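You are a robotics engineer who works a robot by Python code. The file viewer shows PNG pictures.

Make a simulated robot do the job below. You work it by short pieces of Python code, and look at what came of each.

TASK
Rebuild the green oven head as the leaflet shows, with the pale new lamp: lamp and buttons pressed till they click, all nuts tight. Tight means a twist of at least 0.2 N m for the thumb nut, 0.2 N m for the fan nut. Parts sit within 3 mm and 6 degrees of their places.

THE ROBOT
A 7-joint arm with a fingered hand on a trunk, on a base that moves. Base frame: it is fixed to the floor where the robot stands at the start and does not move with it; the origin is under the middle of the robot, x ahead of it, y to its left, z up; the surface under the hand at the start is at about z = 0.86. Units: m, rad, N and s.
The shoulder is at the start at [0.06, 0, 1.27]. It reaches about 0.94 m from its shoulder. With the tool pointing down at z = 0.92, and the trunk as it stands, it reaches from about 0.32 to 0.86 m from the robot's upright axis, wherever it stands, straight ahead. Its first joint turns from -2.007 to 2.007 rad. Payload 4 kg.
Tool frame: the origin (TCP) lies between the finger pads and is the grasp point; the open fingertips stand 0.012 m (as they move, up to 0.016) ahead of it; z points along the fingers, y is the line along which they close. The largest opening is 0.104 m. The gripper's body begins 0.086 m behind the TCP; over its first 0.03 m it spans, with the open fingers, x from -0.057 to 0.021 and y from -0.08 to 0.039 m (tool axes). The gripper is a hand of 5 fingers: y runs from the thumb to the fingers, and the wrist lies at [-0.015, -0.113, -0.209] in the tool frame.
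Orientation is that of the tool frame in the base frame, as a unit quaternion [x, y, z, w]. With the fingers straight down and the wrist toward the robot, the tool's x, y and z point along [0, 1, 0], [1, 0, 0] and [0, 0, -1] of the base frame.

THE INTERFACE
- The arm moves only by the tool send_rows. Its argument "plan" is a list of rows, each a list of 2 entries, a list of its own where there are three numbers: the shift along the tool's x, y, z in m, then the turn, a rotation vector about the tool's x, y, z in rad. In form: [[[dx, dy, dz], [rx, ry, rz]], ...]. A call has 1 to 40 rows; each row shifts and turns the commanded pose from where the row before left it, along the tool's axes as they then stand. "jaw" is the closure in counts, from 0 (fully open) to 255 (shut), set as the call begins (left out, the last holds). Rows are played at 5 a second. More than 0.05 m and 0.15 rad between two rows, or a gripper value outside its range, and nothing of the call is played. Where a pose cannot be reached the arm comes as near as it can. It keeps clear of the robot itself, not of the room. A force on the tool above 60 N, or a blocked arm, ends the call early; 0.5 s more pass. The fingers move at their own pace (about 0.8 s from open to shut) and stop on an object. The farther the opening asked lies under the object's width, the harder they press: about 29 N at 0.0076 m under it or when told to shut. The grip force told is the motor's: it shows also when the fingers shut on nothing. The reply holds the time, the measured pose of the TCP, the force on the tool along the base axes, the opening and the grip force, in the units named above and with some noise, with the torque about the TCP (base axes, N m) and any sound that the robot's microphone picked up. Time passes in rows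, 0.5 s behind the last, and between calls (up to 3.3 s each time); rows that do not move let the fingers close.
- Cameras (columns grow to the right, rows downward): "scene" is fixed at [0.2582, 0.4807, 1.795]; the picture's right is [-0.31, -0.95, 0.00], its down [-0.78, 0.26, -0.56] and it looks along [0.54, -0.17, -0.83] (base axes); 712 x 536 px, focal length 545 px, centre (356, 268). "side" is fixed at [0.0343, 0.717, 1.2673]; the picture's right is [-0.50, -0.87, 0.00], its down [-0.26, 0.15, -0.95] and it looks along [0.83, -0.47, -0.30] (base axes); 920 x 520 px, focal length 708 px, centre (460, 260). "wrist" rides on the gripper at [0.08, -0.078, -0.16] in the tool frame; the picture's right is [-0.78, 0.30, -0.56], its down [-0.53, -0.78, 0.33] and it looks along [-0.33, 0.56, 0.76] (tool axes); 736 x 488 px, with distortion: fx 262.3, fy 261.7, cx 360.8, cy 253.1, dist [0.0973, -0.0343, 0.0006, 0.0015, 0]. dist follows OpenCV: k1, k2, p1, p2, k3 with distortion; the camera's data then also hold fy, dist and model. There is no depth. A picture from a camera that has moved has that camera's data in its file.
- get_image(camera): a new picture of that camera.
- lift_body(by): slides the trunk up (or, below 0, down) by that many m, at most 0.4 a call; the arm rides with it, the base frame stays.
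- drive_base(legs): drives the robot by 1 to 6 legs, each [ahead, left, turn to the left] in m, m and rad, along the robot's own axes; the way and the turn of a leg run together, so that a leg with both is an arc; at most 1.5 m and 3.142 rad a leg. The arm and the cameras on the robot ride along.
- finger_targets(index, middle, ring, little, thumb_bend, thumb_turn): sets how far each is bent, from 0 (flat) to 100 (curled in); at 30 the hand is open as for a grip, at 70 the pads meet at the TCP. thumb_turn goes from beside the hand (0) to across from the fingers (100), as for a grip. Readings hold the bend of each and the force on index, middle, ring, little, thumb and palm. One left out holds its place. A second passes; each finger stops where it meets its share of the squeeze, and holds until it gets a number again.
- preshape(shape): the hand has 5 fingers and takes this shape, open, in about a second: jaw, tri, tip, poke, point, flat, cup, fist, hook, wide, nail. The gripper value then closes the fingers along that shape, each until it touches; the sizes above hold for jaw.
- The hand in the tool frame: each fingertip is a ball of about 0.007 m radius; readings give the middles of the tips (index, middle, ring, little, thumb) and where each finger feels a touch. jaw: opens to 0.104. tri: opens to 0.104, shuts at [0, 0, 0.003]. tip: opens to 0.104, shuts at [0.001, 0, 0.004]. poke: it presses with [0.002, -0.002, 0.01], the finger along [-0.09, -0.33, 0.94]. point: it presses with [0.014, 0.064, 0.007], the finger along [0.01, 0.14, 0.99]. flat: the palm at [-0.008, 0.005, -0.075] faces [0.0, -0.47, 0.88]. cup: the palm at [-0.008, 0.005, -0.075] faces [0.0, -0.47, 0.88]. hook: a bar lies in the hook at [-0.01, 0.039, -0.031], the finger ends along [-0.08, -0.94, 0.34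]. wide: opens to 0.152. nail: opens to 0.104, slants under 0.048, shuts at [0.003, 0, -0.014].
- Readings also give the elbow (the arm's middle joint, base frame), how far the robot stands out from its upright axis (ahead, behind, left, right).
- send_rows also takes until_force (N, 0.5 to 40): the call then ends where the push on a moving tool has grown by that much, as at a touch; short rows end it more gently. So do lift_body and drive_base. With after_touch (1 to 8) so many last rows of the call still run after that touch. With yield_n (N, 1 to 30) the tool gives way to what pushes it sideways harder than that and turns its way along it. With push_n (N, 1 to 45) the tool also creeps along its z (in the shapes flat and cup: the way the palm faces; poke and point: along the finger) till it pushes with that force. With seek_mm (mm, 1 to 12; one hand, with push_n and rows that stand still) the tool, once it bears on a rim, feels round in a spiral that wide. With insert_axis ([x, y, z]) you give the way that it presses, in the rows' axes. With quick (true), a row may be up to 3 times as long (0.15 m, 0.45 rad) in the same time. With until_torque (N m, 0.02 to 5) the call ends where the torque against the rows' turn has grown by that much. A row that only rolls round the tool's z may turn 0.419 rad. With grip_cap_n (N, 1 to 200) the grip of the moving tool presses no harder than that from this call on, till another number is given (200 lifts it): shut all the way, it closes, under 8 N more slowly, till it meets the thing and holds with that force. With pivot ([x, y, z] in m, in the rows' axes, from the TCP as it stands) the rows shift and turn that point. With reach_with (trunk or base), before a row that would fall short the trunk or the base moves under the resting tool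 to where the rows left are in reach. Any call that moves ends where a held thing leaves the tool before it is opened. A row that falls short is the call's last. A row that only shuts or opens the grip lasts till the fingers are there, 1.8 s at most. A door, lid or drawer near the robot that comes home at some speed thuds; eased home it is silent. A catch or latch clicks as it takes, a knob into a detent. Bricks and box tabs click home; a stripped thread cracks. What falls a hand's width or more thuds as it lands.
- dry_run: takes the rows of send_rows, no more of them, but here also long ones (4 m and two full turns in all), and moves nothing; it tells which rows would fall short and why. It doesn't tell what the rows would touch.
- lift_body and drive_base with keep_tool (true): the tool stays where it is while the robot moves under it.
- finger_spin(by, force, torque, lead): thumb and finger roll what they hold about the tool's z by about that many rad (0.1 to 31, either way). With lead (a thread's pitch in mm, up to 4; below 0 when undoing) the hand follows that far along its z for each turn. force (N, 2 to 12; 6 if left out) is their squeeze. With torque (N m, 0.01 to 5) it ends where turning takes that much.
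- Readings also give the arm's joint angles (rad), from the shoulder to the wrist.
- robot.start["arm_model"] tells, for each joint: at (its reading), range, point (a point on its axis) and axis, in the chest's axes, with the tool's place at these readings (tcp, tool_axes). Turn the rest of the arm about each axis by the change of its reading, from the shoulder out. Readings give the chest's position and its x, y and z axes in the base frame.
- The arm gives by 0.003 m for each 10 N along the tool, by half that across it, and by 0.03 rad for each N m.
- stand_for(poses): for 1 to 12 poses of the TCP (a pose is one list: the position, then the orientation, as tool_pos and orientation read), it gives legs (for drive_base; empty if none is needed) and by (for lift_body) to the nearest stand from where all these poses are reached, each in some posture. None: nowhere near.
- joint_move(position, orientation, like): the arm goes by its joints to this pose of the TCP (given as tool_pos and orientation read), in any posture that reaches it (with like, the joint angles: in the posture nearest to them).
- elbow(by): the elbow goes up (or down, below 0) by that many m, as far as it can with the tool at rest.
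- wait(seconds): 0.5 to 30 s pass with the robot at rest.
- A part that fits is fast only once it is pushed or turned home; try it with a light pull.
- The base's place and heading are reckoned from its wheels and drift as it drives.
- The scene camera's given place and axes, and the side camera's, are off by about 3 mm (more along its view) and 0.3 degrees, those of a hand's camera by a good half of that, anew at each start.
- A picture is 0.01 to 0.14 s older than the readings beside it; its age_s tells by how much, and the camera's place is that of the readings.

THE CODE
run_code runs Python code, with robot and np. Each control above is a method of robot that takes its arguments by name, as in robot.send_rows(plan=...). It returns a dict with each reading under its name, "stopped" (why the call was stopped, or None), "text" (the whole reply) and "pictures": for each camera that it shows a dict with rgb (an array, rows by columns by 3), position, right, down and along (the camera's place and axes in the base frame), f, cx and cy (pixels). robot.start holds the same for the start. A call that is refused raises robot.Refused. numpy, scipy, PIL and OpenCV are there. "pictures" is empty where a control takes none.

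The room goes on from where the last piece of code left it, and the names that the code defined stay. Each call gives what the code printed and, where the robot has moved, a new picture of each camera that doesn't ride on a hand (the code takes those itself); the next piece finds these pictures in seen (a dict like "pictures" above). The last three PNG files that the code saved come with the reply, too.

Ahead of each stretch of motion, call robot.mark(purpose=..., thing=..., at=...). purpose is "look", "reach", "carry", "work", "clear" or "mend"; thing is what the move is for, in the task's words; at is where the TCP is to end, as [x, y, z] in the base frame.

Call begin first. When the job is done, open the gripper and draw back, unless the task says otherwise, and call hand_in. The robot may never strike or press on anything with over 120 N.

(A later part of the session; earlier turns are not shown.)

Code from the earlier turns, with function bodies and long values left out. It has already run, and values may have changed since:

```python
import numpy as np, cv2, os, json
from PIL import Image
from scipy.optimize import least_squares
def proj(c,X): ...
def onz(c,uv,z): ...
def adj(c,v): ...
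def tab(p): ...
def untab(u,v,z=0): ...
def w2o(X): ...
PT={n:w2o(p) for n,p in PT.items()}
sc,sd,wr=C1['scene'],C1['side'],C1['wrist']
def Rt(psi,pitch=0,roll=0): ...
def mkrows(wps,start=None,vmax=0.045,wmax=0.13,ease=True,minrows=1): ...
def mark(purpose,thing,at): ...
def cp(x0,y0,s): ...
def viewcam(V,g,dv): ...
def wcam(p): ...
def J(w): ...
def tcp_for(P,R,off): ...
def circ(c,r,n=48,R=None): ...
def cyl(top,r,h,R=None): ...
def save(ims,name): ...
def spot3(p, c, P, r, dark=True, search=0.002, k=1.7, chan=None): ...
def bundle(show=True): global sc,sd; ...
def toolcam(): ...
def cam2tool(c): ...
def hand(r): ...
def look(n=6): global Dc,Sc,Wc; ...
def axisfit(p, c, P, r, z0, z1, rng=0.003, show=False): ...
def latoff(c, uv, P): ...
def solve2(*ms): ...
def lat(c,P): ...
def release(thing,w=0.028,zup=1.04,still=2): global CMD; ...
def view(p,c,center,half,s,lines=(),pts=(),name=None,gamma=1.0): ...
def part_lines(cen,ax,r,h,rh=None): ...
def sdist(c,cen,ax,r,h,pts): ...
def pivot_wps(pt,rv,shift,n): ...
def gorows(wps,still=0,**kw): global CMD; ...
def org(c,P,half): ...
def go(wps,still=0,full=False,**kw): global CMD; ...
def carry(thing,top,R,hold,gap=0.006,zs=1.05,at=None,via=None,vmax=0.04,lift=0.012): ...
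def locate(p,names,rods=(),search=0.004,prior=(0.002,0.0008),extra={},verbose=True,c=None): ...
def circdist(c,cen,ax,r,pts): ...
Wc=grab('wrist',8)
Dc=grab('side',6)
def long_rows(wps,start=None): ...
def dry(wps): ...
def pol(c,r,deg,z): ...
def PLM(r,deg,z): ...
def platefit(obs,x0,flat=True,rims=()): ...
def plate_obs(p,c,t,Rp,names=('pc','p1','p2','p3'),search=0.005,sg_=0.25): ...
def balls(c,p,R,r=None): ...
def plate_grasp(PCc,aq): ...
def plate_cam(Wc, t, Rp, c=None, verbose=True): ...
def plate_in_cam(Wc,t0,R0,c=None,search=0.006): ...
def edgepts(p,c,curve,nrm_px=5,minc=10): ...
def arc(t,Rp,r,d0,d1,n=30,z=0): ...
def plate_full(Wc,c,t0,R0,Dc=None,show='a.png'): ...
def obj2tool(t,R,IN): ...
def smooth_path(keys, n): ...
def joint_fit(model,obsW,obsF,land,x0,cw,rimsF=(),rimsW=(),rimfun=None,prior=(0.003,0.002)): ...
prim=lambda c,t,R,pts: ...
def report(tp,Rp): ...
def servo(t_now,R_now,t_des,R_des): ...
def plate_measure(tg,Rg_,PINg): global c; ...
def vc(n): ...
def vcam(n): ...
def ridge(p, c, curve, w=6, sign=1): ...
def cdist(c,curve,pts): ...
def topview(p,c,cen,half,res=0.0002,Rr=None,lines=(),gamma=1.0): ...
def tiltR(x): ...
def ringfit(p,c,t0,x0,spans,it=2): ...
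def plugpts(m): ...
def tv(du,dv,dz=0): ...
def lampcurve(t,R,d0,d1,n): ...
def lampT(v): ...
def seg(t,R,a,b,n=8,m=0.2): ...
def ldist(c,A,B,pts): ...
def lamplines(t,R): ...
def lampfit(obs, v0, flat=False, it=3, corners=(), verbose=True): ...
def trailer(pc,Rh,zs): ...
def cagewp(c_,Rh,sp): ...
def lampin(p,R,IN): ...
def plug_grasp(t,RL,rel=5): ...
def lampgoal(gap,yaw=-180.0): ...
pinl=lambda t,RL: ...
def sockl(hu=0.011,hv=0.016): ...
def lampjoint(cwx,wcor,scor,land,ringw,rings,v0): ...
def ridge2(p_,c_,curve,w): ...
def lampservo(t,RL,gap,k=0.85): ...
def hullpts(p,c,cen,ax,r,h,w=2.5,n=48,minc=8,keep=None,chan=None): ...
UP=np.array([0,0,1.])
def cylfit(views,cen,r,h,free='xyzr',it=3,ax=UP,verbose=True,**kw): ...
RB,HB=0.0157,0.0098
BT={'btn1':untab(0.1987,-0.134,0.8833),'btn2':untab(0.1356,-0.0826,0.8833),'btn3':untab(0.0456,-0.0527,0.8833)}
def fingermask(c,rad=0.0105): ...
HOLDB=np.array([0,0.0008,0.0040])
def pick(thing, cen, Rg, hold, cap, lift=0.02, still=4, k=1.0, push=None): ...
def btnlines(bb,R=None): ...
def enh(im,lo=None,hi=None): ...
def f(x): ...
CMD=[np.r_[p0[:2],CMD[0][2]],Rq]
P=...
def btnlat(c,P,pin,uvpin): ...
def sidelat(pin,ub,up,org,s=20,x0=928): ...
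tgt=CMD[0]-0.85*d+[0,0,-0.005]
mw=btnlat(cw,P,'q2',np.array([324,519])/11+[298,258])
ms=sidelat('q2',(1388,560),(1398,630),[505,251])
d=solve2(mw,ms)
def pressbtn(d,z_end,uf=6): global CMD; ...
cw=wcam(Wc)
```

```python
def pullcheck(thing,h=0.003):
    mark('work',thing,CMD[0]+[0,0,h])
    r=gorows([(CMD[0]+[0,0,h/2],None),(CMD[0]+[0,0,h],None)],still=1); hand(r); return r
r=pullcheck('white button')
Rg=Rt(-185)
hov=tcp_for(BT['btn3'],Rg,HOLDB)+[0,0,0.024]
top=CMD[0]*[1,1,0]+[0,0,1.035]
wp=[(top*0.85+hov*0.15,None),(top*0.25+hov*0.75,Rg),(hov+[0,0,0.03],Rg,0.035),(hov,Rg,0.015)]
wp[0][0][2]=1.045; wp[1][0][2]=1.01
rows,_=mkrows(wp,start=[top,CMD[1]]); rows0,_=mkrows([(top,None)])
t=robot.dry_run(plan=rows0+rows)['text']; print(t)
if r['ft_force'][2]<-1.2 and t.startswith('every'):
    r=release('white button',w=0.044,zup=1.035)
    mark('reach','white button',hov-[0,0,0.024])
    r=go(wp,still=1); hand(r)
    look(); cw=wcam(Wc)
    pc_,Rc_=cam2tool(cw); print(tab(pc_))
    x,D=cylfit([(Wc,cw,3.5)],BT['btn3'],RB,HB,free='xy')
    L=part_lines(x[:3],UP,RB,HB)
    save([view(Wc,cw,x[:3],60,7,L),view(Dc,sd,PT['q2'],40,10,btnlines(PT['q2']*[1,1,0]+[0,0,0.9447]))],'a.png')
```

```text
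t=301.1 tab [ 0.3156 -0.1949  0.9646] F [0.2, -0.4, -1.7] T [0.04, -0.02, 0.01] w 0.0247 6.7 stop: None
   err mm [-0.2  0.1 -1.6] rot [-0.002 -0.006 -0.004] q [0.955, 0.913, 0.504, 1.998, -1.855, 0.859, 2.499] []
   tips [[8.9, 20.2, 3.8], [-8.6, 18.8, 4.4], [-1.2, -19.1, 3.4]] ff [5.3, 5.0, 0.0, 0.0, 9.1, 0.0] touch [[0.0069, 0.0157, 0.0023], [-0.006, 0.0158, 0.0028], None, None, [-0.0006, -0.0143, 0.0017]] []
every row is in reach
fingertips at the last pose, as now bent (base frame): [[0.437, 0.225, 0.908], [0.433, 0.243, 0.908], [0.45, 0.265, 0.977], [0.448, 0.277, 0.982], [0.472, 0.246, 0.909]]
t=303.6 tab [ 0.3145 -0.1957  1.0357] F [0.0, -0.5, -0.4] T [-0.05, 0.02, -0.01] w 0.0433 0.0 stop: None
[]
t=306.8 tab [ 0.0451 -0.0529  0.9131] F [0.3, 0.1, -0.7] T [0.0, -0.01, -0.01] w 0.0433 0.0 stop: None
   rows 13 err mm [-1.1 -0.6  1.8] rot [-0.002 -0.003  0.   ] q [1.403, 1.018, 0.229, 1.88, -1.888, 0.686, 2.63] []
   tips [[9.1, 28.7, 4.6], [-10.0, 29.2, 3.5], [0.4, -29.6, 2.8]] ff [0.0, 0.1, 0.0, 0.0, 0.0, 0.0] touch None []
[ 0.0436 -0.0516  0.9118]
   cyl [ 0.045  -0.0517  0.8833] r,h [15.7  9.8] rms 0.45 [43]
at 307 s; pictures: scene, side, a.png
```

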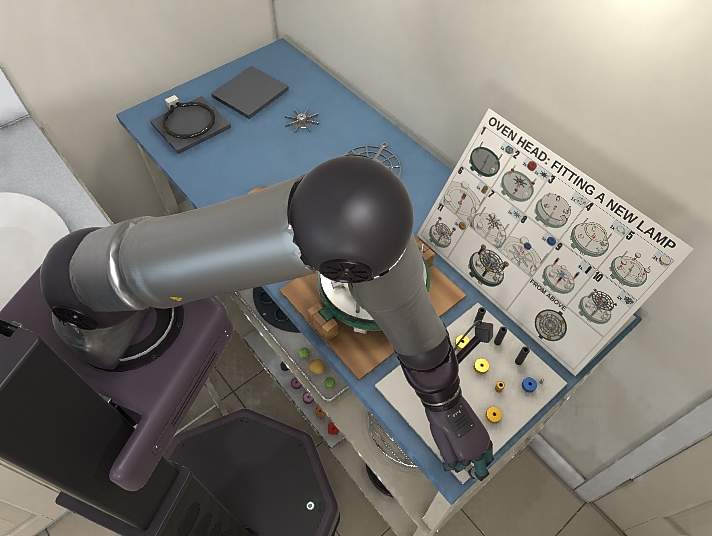

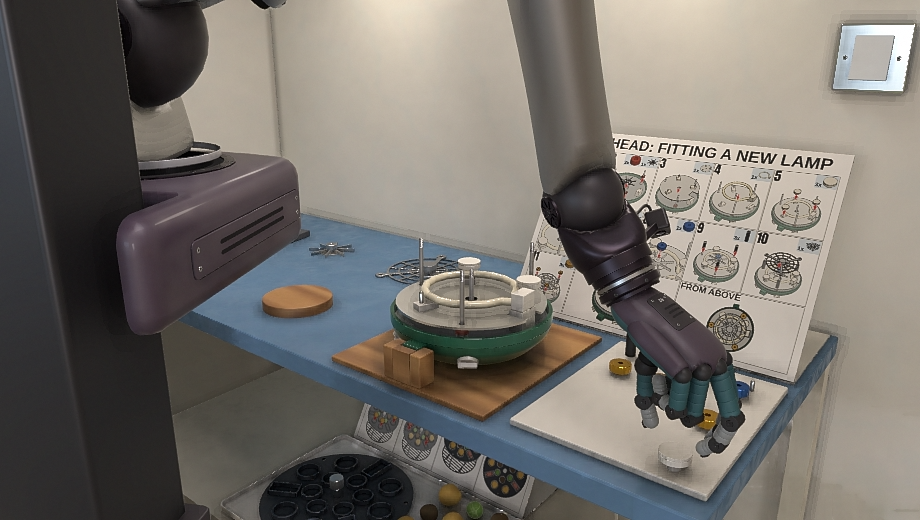

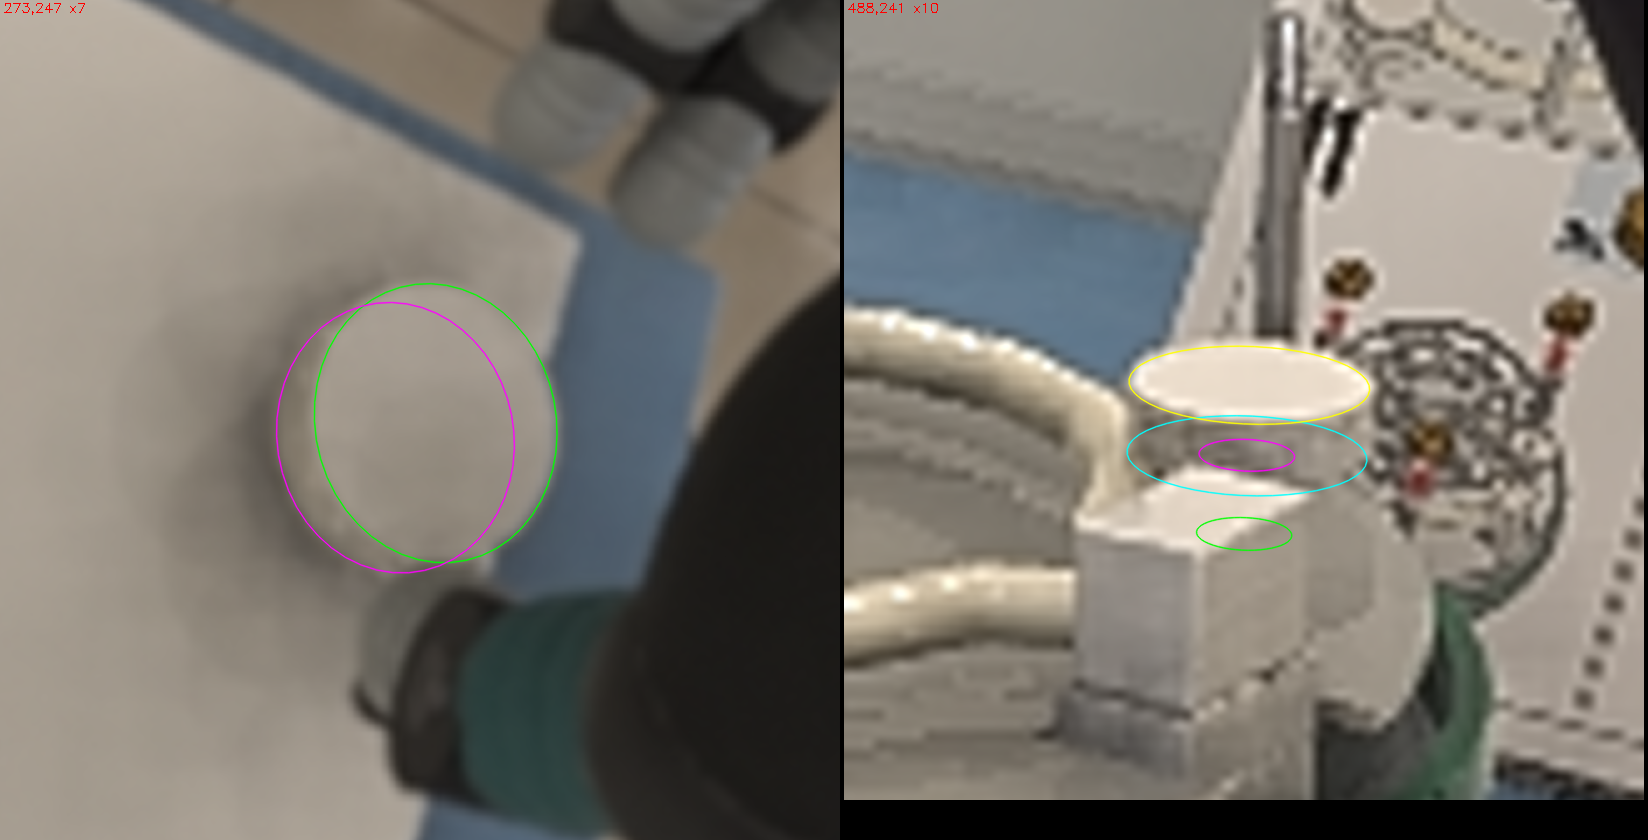

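```python
r=pick('white button',x[:3],Rg,np.array([0.001,0.0016,0.0055]),7,still=4)
ff=r['finger forces']
Rq=Rt(-210); hb=np.array([0.0013,0.0015,0.021])
tgt=tcp_for(PT['q3']+tv(0.0012,0.0015,0.006),Rq,hb); p0=CMD[0].copy()
wp=[(p0+[0,0,0.012],None,0.012),((p0*0.88+tgt*0.12)*[1,1,0]+[0,0,0.975],None),((p0*0.52+tgt*0.48)*[1,1,0]+[0,0,1.05],Rt(-200)),((p0*0.04+tgt*0.96)*[1,1,0]+[0,0,1.045],Rq),(tgt+[0,0,0.012],Rq,0.02),(tgt,Rq,0.005)]
print([tab(w[0]) for w in wp]); t=robot.dry_run(plan=mkrows(wp,vmax=0.04)[0])['text']; print(t)
if t.startswith('every') and min(ff[0],ff[1],ff[4])>1.5 and 0.023<r['grip_width']<0.029:
    mark('carry','white button',tgt-[0,0,0.024])
    r=go(wp,vmax=0.04,still=1,jaw=255,grip_cap_n=10); hand(r)
look(); cw=wcam(Wc)
save([enh(view(Wc,cw,[340,300],42,11),50,220),enh(view(Dc,sd,PT['q3']+[0,0,0.012],22,20),40,220)],'a.png')
Image.fromarray(Wc['rgb']).save('c.png'); print(proj(sd,PT['q3']+[0,0,0.012])-22)
```

```text
t=309.2 tab [ 0.0487 -0.0519  0.8891] F [0.2, -0.3, 0.1] T [0.01, 0.01, 0.01] w 0.0433 0.1 stop: None
   rows 6 err mm [-0.7 -0.2  0.9] rot [-0.002 -0.003  0.   ] q [1.391, 1.082, 0.22, 1.859, -1.944, 0.7, 2.695] []
t=311.1 tab [ 0.0483 -0.0518  0.8894] F [-0.3, -0.1, 1.3] T [0.01, -0.03, 0.02] w 0.0246 6.9 stop: None
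   tips [[8.7, 18.8, 3.7], [-8.7, 18.0, 4.4], [0.4, -22.7, 2.9]] ff [3.4, 4.1, 0.0, 0.1, 6.8, 0.1] touch [[0.0059, 0.0142, 0.004], [-0.006, 0.0137, 0.0036], None, None, [0.0005, -0.0155, 0.0032]] []
[array([ 0.0494, -0.052 ,  0.9002]), array([ 0.0919, -0.0558,  0.975 ]), array([ 0.2194, -0.0671,  1.05  ]), array([ 0.3895, -0.0822,  1.045 ]), array([ 0.4036, -0.0834,  1.0012]), array([ 0.4036, -0.0834,  0.9892])]
every row is in reach
fingertips at the last pose, as now bent (base frame): [[0.776, 0.338, 0.986], [0.78, 0.355, 0.986], [0.807, 0.368, 1.053], [0.808, 0.379, 1.058], [0.818, 0.341, 0.987]]
t=315.6 tab [ 0.4012 -0.0843  0.9898] F [0.4, 0.6, -1.3] T [0.02, -0.02, -0.02] w 0.0244 10.4 stop: None
   rows 17 err mm [-2.  -1.7  0.6] rot [0.    0.    0.001] q [0.55, 0.819, 0.365, 1.953, -0.798, 1.11, 2.988] []
   tips [[8.1, 18.9, 4.3], [-9.0, 17.8, 3.9], [0.2, -21.0, 2.7]] ff [4.4, 5.1, 0.1, 0.0, 9.1, 0.1] touch [[0.0056, 0.0139, 0.0039], [-0.0082, 0.0121, 0.0046], None, None, [-0.0011, -0.0159, 0.003]] []
[399.2203 259.3765]
at 316 s; pictures: scene, side, a.png, c.png
```

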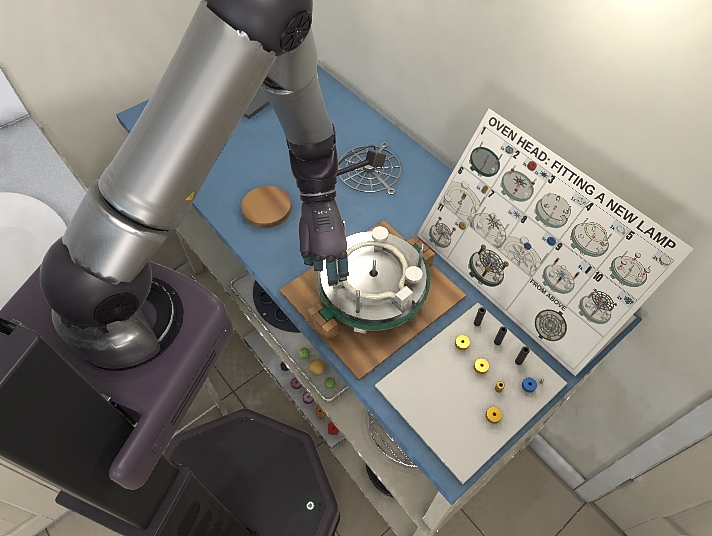

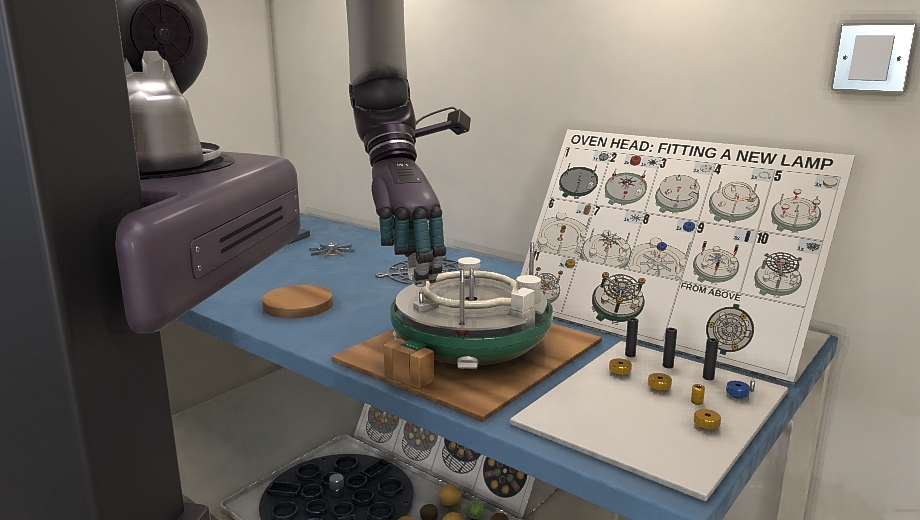

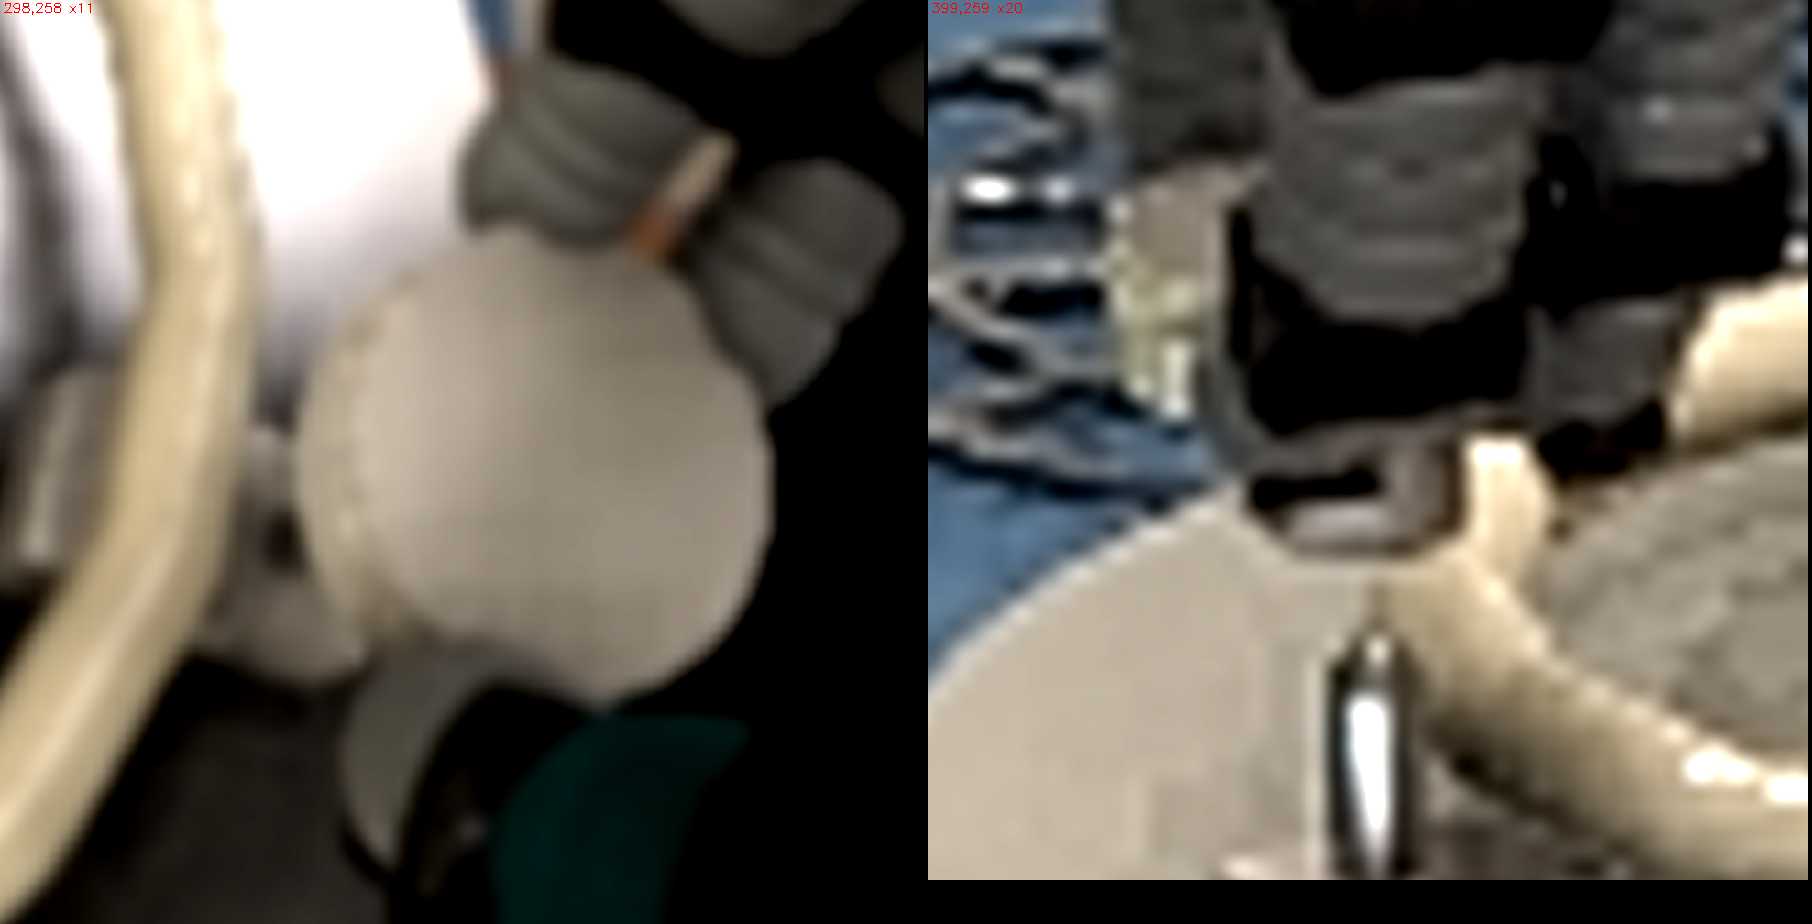

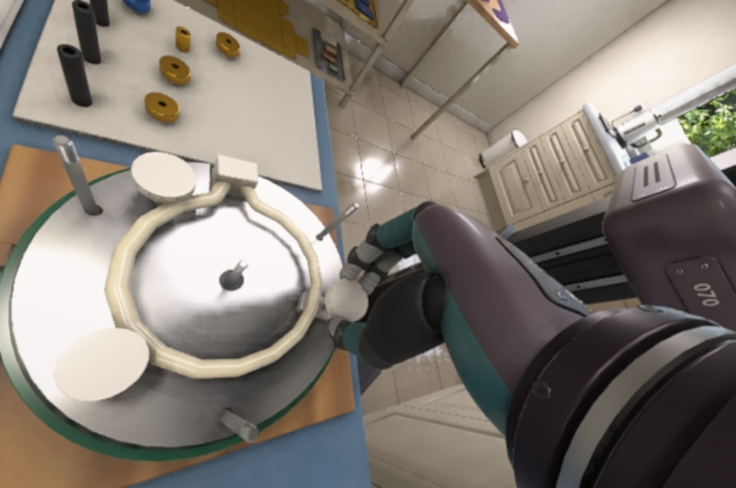

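```python
c2,o=locate(Wc,['sA','sB','sC','shaft'],rods=[('sA',0.945,0.985),('sB',0.945,0.985),('sC',0.95,0.985),('shaft',0.945,0.965)],c=cw)
L=[]
for n in ['sA','sB','sC']: L+=cyl(PT[n],0.0025,0.067)
L+=cyl(PT['shaft'],0.0025,0.045)+cyl(PT['q3'],0.0025,0.016)
view(Wc,c2,[215,290],(175,165),4,L,name='a.png')
P=np.array([(470,238),(410,270),(355,320),(315,375),(298,450),(303,530),(330,595),(700,300),(745,375),(772,450),(772,520),(752,590),(715,650),(650,692)])/11+[298,258]
mw=btnlat(c2,P,'q3',np.array([290,540])/11+[298,258])
ms=sidelat('q3',(1362,558),(1370,630),[399,259])
def fit3(c,P,pin,uvb,dz=0):
    # disc middle from wrist outline + boss near edge in the side view
    a=PT[pin]-sd['t']; a[2]=0; a/=np.linalg.norm(a)
    def f(y): return np.r_[sdist(c,y,UP,RB,HB,P)*0.5,(proj(sd,y-[0,0,HB/2+0.0107]-a*0.006)-uvb)*3]
    s=least_squares(f,PT[pin]+[0,0,0.022],x_scale=1e-3); print(tab(s.x),np.round(s.fun,1)); return s.x
cen=fit3(c2,P,'q3',np.array([1362-928,558])/20+[399,259])
print('pin top in side',proj(sd,PT['q3']),np.array([1370-928,630])/20+[399,259])
print('pin base wrist',tab(onz(c2,np.array([290,540])/11+[298,258],0.946)),tab(PT['q3']))
```

```text
cam corr [ 0.0008 -0.0069 -0.0031  0.0009  0.001   0.0001] {'sA': [2.0, 5.6], 'sB': [0.0, -0.1], 'sC': [-0.6, 0.8], 'shaft': [-1.2, -0.4]} [('sA', np.float64(3.49), np.float64(2.55)), ('sB', np.float64(-0.01), np.float64(2.95)), ('sC', np.float64(-0.09), np.float64(2.6)), ('shaft', np.float64(0.77), np.float64(3.05))]
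btn [ 0.4018 -0.0854  0.9856] in tool [ 0.0019 -0.0011  0.0037] res [ 0.4  0.3 -0.4 -0.  -0.   0.1 -0.2 -0.2 -0.4  0.2  0.1 -0.1  0.2  0.1] lateral 0.0012179663745036783 pin (np.float64(-0.00039792721326714734), np.float64(0.948835635444461)) lw [0.9613 0.2756 0.    ]
side (np.float64(-0.0007568879185669955), np.float64(0.9668257011508665)) (np.float64(-0.0003181310957066407), np.float64(0.96198344604755))
[ 0.4013 -0.0849  0.9845] [ 0.1 -0.  -0.3 -0.1 -0.   0.1  0.  -0.1 -0.1  0.2  0.2  0.2  0.3  0.3 -0.4 -0.1]
pin top in side [421.3493 290.3348] [421.1 290.5]
pin base wrist [ 0.3997 -0.084   0.946 ] [ 0.4005 -0.0853  0.9622]
at 316 s; pictures: a.png
```

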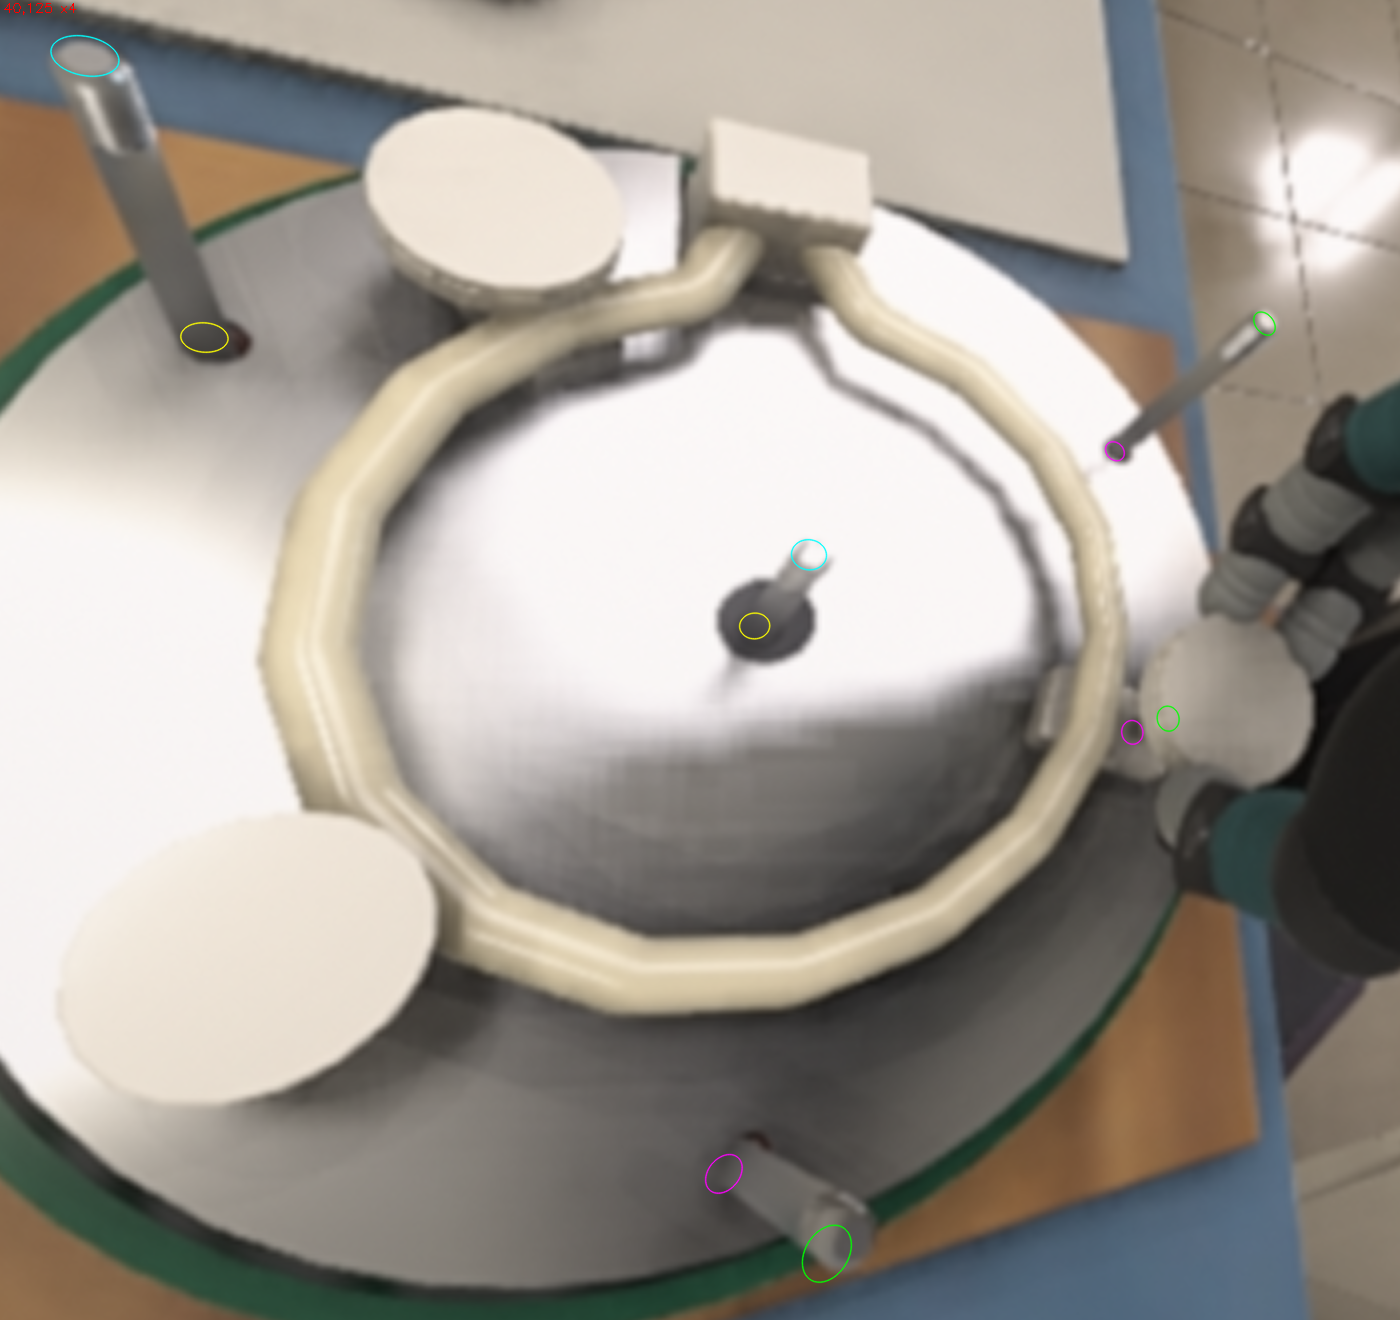

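```python
def locpts(c,obs,prior=(0.004,0.002)):
    def f(v):
        cc=adj(c,v); return np.r_[np.concatenate([(proj(cc,X)-uv)/sg for X,uv,sg in obs]),v[:3]/prior[0],v[3:]/prior[1]]
    s=least_squares(f,np.zeros(6),x_scale=1e-3); c2=adj(c,s.x); print('   corr',s.x,[np.round(proj(c2,X)-uv,1).tolist() for X,uv,sg in obs]); return c2
q=lambda x,y: np.array([x,y])/4+[40,125]
lo=lambda n,z: PT[n]*[1,1,0]+[0,0,z]
obs=[(PT['sA'],q(848,1236),0.6),(lo('sA',0.937),q(738,1158),1),(PT['sB'],q(86,55),0.5),(lo('sB',0.937),q(204,337),0.7),(PT['sC'],q(1266,322),0.4),(lo('sC',0.937),q(1118,452),0.5),(PT['shaft'],q(813,557),0.5),(lo('shaft',0.937),q(767,620),1)]
print([np.round(proj(cw,X)-uv,1).tolist() for X,uv,sg in obs])
c2=locpts(cw,obs)
c3,o=locate(Wc,['sB','sC'],rods=[('sA',0.945,0.985),('sB',0.945,0.985),('sC',0.95,0.985),('shaft',0.945,0.965)],c=c2,search=0.002)
L=[]
for n in ['sA','sB','sC']: L+=cyl(PT[n],0.0025,0.067)
L+=cyl(PT['shaft'],0.0025,0.045)+cyl(PT['q3'],0.0025,0.016)+[circ(lo('q1',0.9655),RB),circ(lo('q2',0.9655),RB)]
view(Wc,c2,[215,290],(175,165),4,L,name='a.png')
for c in (cw,c2,c3):
    cen=fit3(c,P,'q3',np.array([1362-928,558])/20+[399,259])
    print('pin base wrist',tab(onz(c,np.array([290,540])/11+[298,258],0.9455)),tab(PT['q3']))
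```

```text
[[-5.3, 7.8], [-4.2, 6.8], [-3.4, 2.6], [-2.7, 2.5], [-1.4, 1.6], [-2.1, 1.0], [-2.1, 1.4], [-3.6, 2.3]]
   corr [-0.0049  0.0018  0.0026  0.0018 -0.0012 -0.0001] [[-0.6, 1.6], [-0.6, 2.3], [1.0, 0.4], [0.3, 0.4], [-0.3, -0.7], [-1.1, -1.1], [0.5, -1.3], [-1.3, -0.3]]
   cam corr [-0.0009 -0.0002  0.0009 -0.0005 -0.0003 -0.0008] {'sB': [0.6, 0.2], 'sC': [0.3, -0.4]} [('sA', np.float64(-0.74), np.float64(3.1)), ('sB', np.float64(-0.0), np.float64(2.95)), ('sC', np.float64(0.31), np.float64(2.7)), ('shaft', np.float64(0.03), np.float64(2.95))]
[ 0.4006 -0.0843  0.9848] [ 0.3  0.2 -0.2  0.   0.1  0.1  0.  -0.  -0.1  0.2  0.1  0.1  0.2  0.2 -0.1 -0. ]
pin base wrist [ 0.3985 -0.0828  0.9455] [ 0.4005 -0.0853  0.9622]
[ 0.4022 -0.0856  0.9842] [-0.  -0.1 -0.4 -0.1 -0.1  0.1  0.1 -0.1 -0.1  0.3  0.3  0.4  0.6  0.6 -0.7 -0.2]
pin base wrist [ 0.4008 -0.0844  0.9455] [ 0.4005 -0.0853  0.9622]
[ 0.4022 -0.0861  0.984 ] [ 0.2  0.1 -0.2  0.   0.   0.1  0.  -0.  -0.1  0.2  0.2  0.1  0.2  0.2 -0.1 -0.1]
pin base wrist [ 0.4005 -0.085   0.9455] [ 0.4005 -0.0853  0.9622]
at 316 s; pictures: a.png
```

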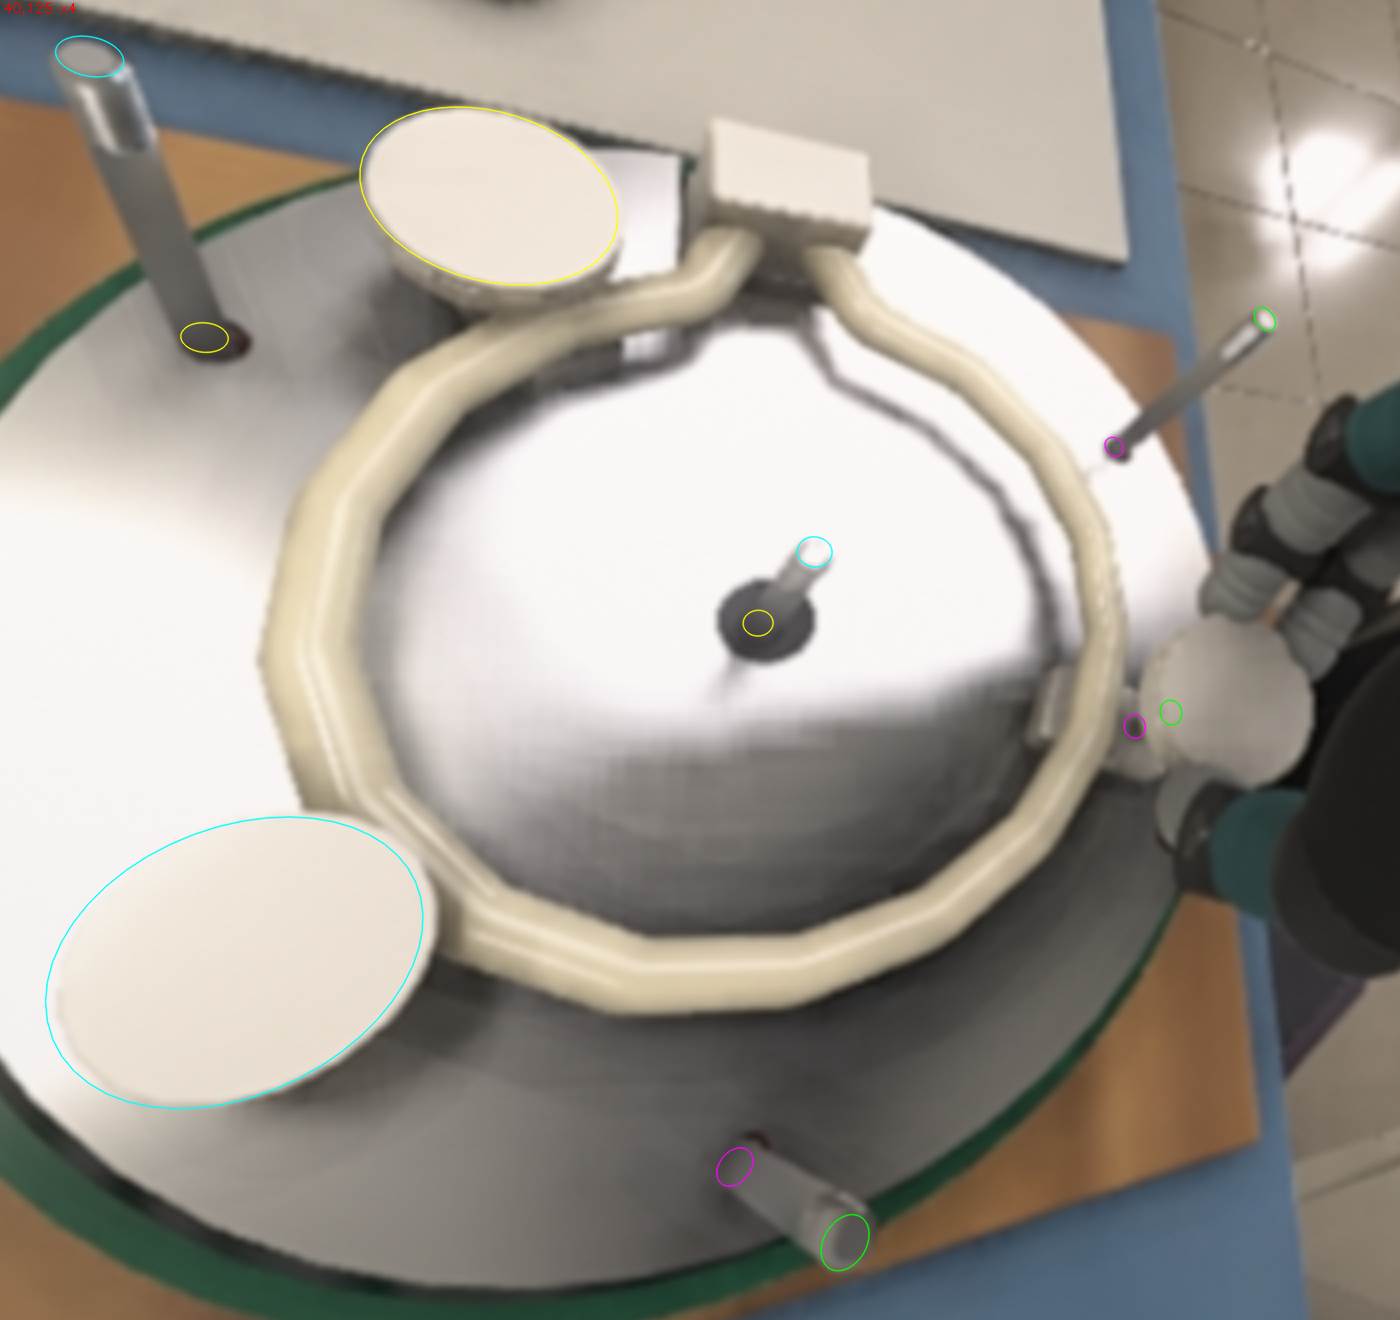

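```python
d=tv(0.0014,-0.0011,0)
tgt=CMD[0]-0.9*d+[0,0,-0.0035]
print(robot.dry_run(plan=mkrows([(tgt,None),(tgt-[0,0,0.028],None)],vmax=0.005)[0])['text'])
r=gorows([(CMD[0]-0.6*d+[0,0,-0.0015],None),(tgt,None)],still=1)
look(); cw=wcam(Wc)
save([enh(view(Wc,cw,[340,300],42,11),50,220),enh(view(Dc,sd,[421,281],22,20),40,220)],'a.png')
```

```text
every row is in reach
fingertips at the last pose, as now bent (base frame): [[0.775, 0.34, 0.954], [0.778, 0.356, 0.954], [0.802, 0.369, 1.023], [0.805, 0.381, 1.028], [0.816, 0.342, 0.956]]
t=316.4 tab [ 0.4006 -0.0818  0.9868] F [0.6, -0.7, 0.7] T [-0.03, 0.02, 0.02] w 0.0244 9.9 stop: None
   err mm [-1.9 -0.1  1.1] rot [0.    0.    0.001] q [0.511, 0.813, 0.316, 1.958, -0.773, 1.08, 2.971] []
at 316 s; pictures: scene, side, a.png
```

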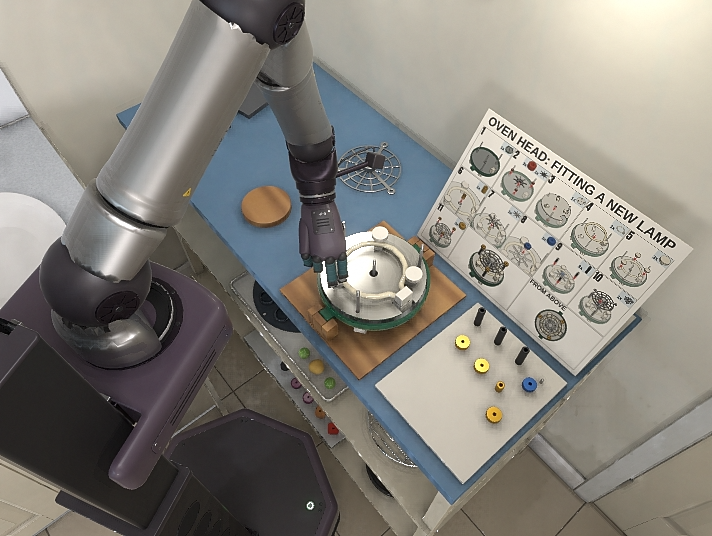

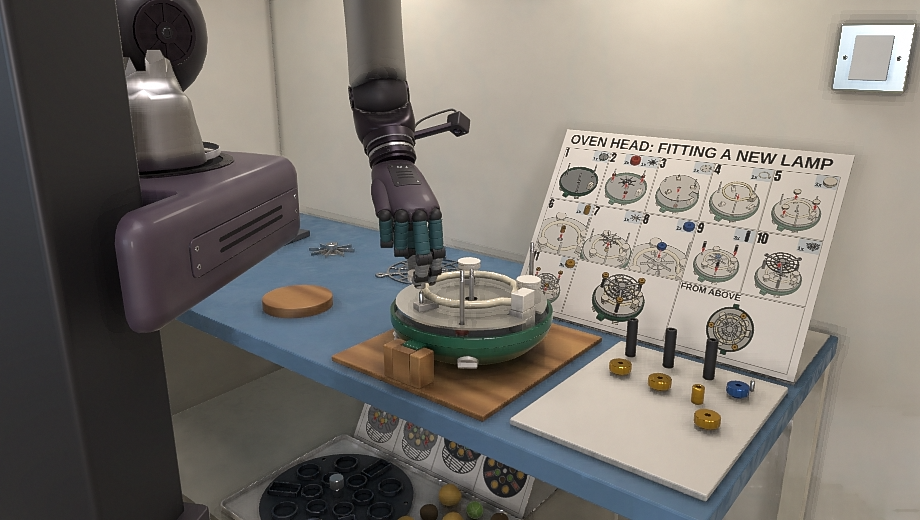

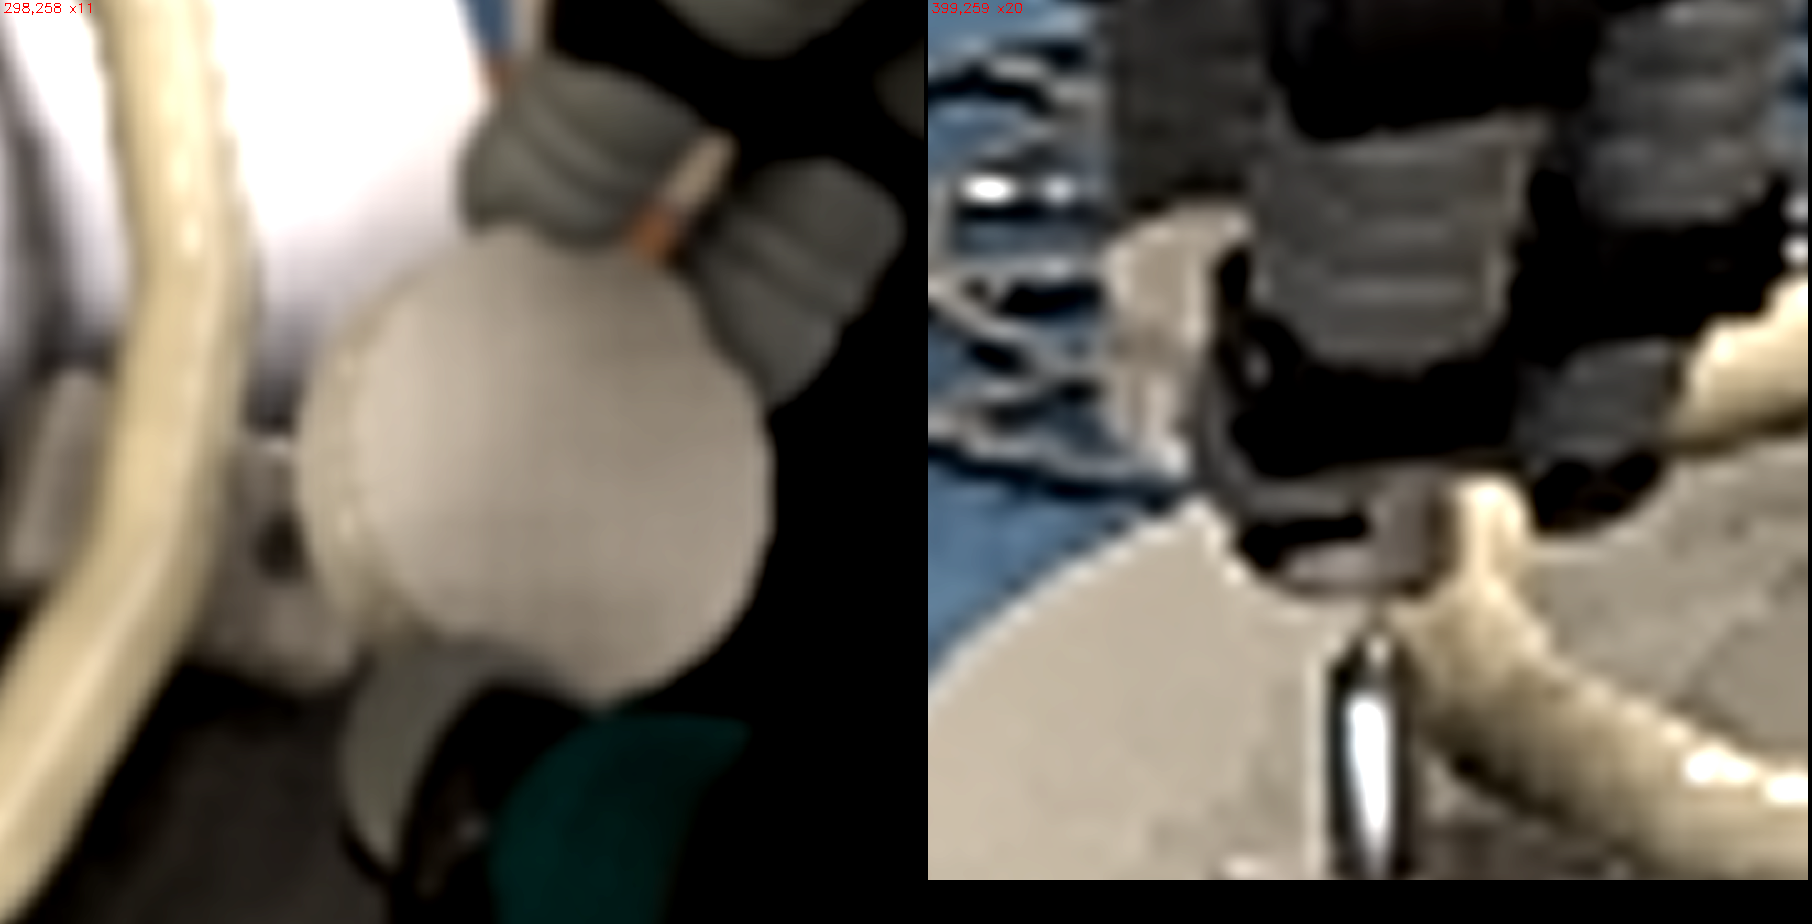

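```python
c3,o=locate(Wc,['sB','sC'],rods=[('sA',0.945,0.985),('sB',0.945,0.985),('sC',0.95,0.985),('shaft',0.945,0.965)],c=adj(cw,np.array([-0.0058,0.0016,0.0035,0.0013,-0.0015,-0.0009])),search=0.0025)
for c in (cw,c3):
    cen=fit3(c,P,'q3',np.array([1355-928,602])/20+[399,259]); pb=onz(c,np.array([285,548])/11+[298,258],0.9455)
    print('pin base wrist',tab(pb),tab(cen)-tab(pb),tab(cen)-tab(PT['q3']))
mw=btnlat(c3,P,'q3',np.array([285,548])/11+[298,258])
ms=sidelat('q3',(1355,600),(1370,630),[399,259]); print(mw[0],ms[0])
```

```text
cam corr [-0.0005  0.0004  0.0008 -0.0003 -0.0003  0.0009] {'sB': [0.4, 0.1], 'sC': [0.4, -0.5]} [('sA', np.float64(-0.68), np.float64(3.05)), ('sB', np.float64(0.01), np.float64(2.9)), ('sC', np.float64(0.28), np.float64(2.85)), ('shaft', np.float64(-0.05), np.float64(2.95))]
[ 0.4    -0.0828  0.9824] [ 0.1  0.  -0.3 -0.1 -0.   0.  -0.  -0.1 -0.2  0.2  0.1  0.1  0.2  0.2 -0.3 -0.1]
pin base wrist [ 0.3991 -0.083   0.9455] [0.001  0.0002 0.0369] [-0.0004  0.0025  0.0202]
[ 0.4014 -0.0843  0.9817] [ 0.1  0.  -0.3 -0.  -0.   0.1 -0.  -0.1 -0.1  0.2  0.2  0.1  0.3  0.3 -0.3 -0.1]
pin base wrist [ 0.4006 -0.085   0.9455] [0.0008 0.0006 0.0362] [0.0009 0.001  0.0195]
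btn [ 0.4018 -0.0849  0.9827] in tool [ 0.0019 -0.0012  0.0036] res [ 0.4  0.2 -0.4 -0.  -0.   0.1 -0.2 -0.2 -0.4  0.2  0.1 -0.1  0.1  0.1] lateral 0.0013550371986354912 pin (np.float64(0.0002504530856665958), np.float64(0.9460344095312785)) lw [0.9648 0.2629 0.    ]
side (np.float64(-0.00123781192563599), np.float64(0.9640160070188426)) (np.float64(-0.0003181310957066407), np.float64(0.96198344604755))
0.0011045841129688953 -0.0009196808299293494
at 316 s; pictures: none, as the robot has not moved
```

```python
r=pressbtn(tv(0.0009,0.0006,0),0.9585)
look(); cw=wcam(Wc)
save([enh(view(Wc,cw,[340,300],42,11),50,220),enh(view(Dc,sd,[421,291],22,20),40,220)],'a.png')
```

```text
t=320.7 tab [ 0.4    -0.0828  0.9657] F [0.2, 1.0, 1.5] T [0.02, -0.02, 0.03] w 0.0244 10.0 stop: stopped in row 19: the force on the tool changed by as much as was asked; the commanded pose now lies on the row's line, as far along as the tool got
   err mm [-1.5 -0.5  8.2] rot [0.    0.    0.001] q [0.187, 0.846, -0.072, 1.939, -0.506, 0.902, 2.772] [('heard', 'snap')]
   tips [[9.0, 17.8, 4.0], [-8.9, 17.4, 4.5], [0.6, -21.1, 2.6]] ff [5.2, 5.6, 0.0, 0.0, 9.6, 0.0] touch [[0.0066, 0.0144, 0.0026], [-0.0078, 0.013, 0.0029], None, None, [0.0002, -0.0159, 0.0026]] [('heard', 'snap')]
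at 321 s; pictures: scene, side, a.png
```

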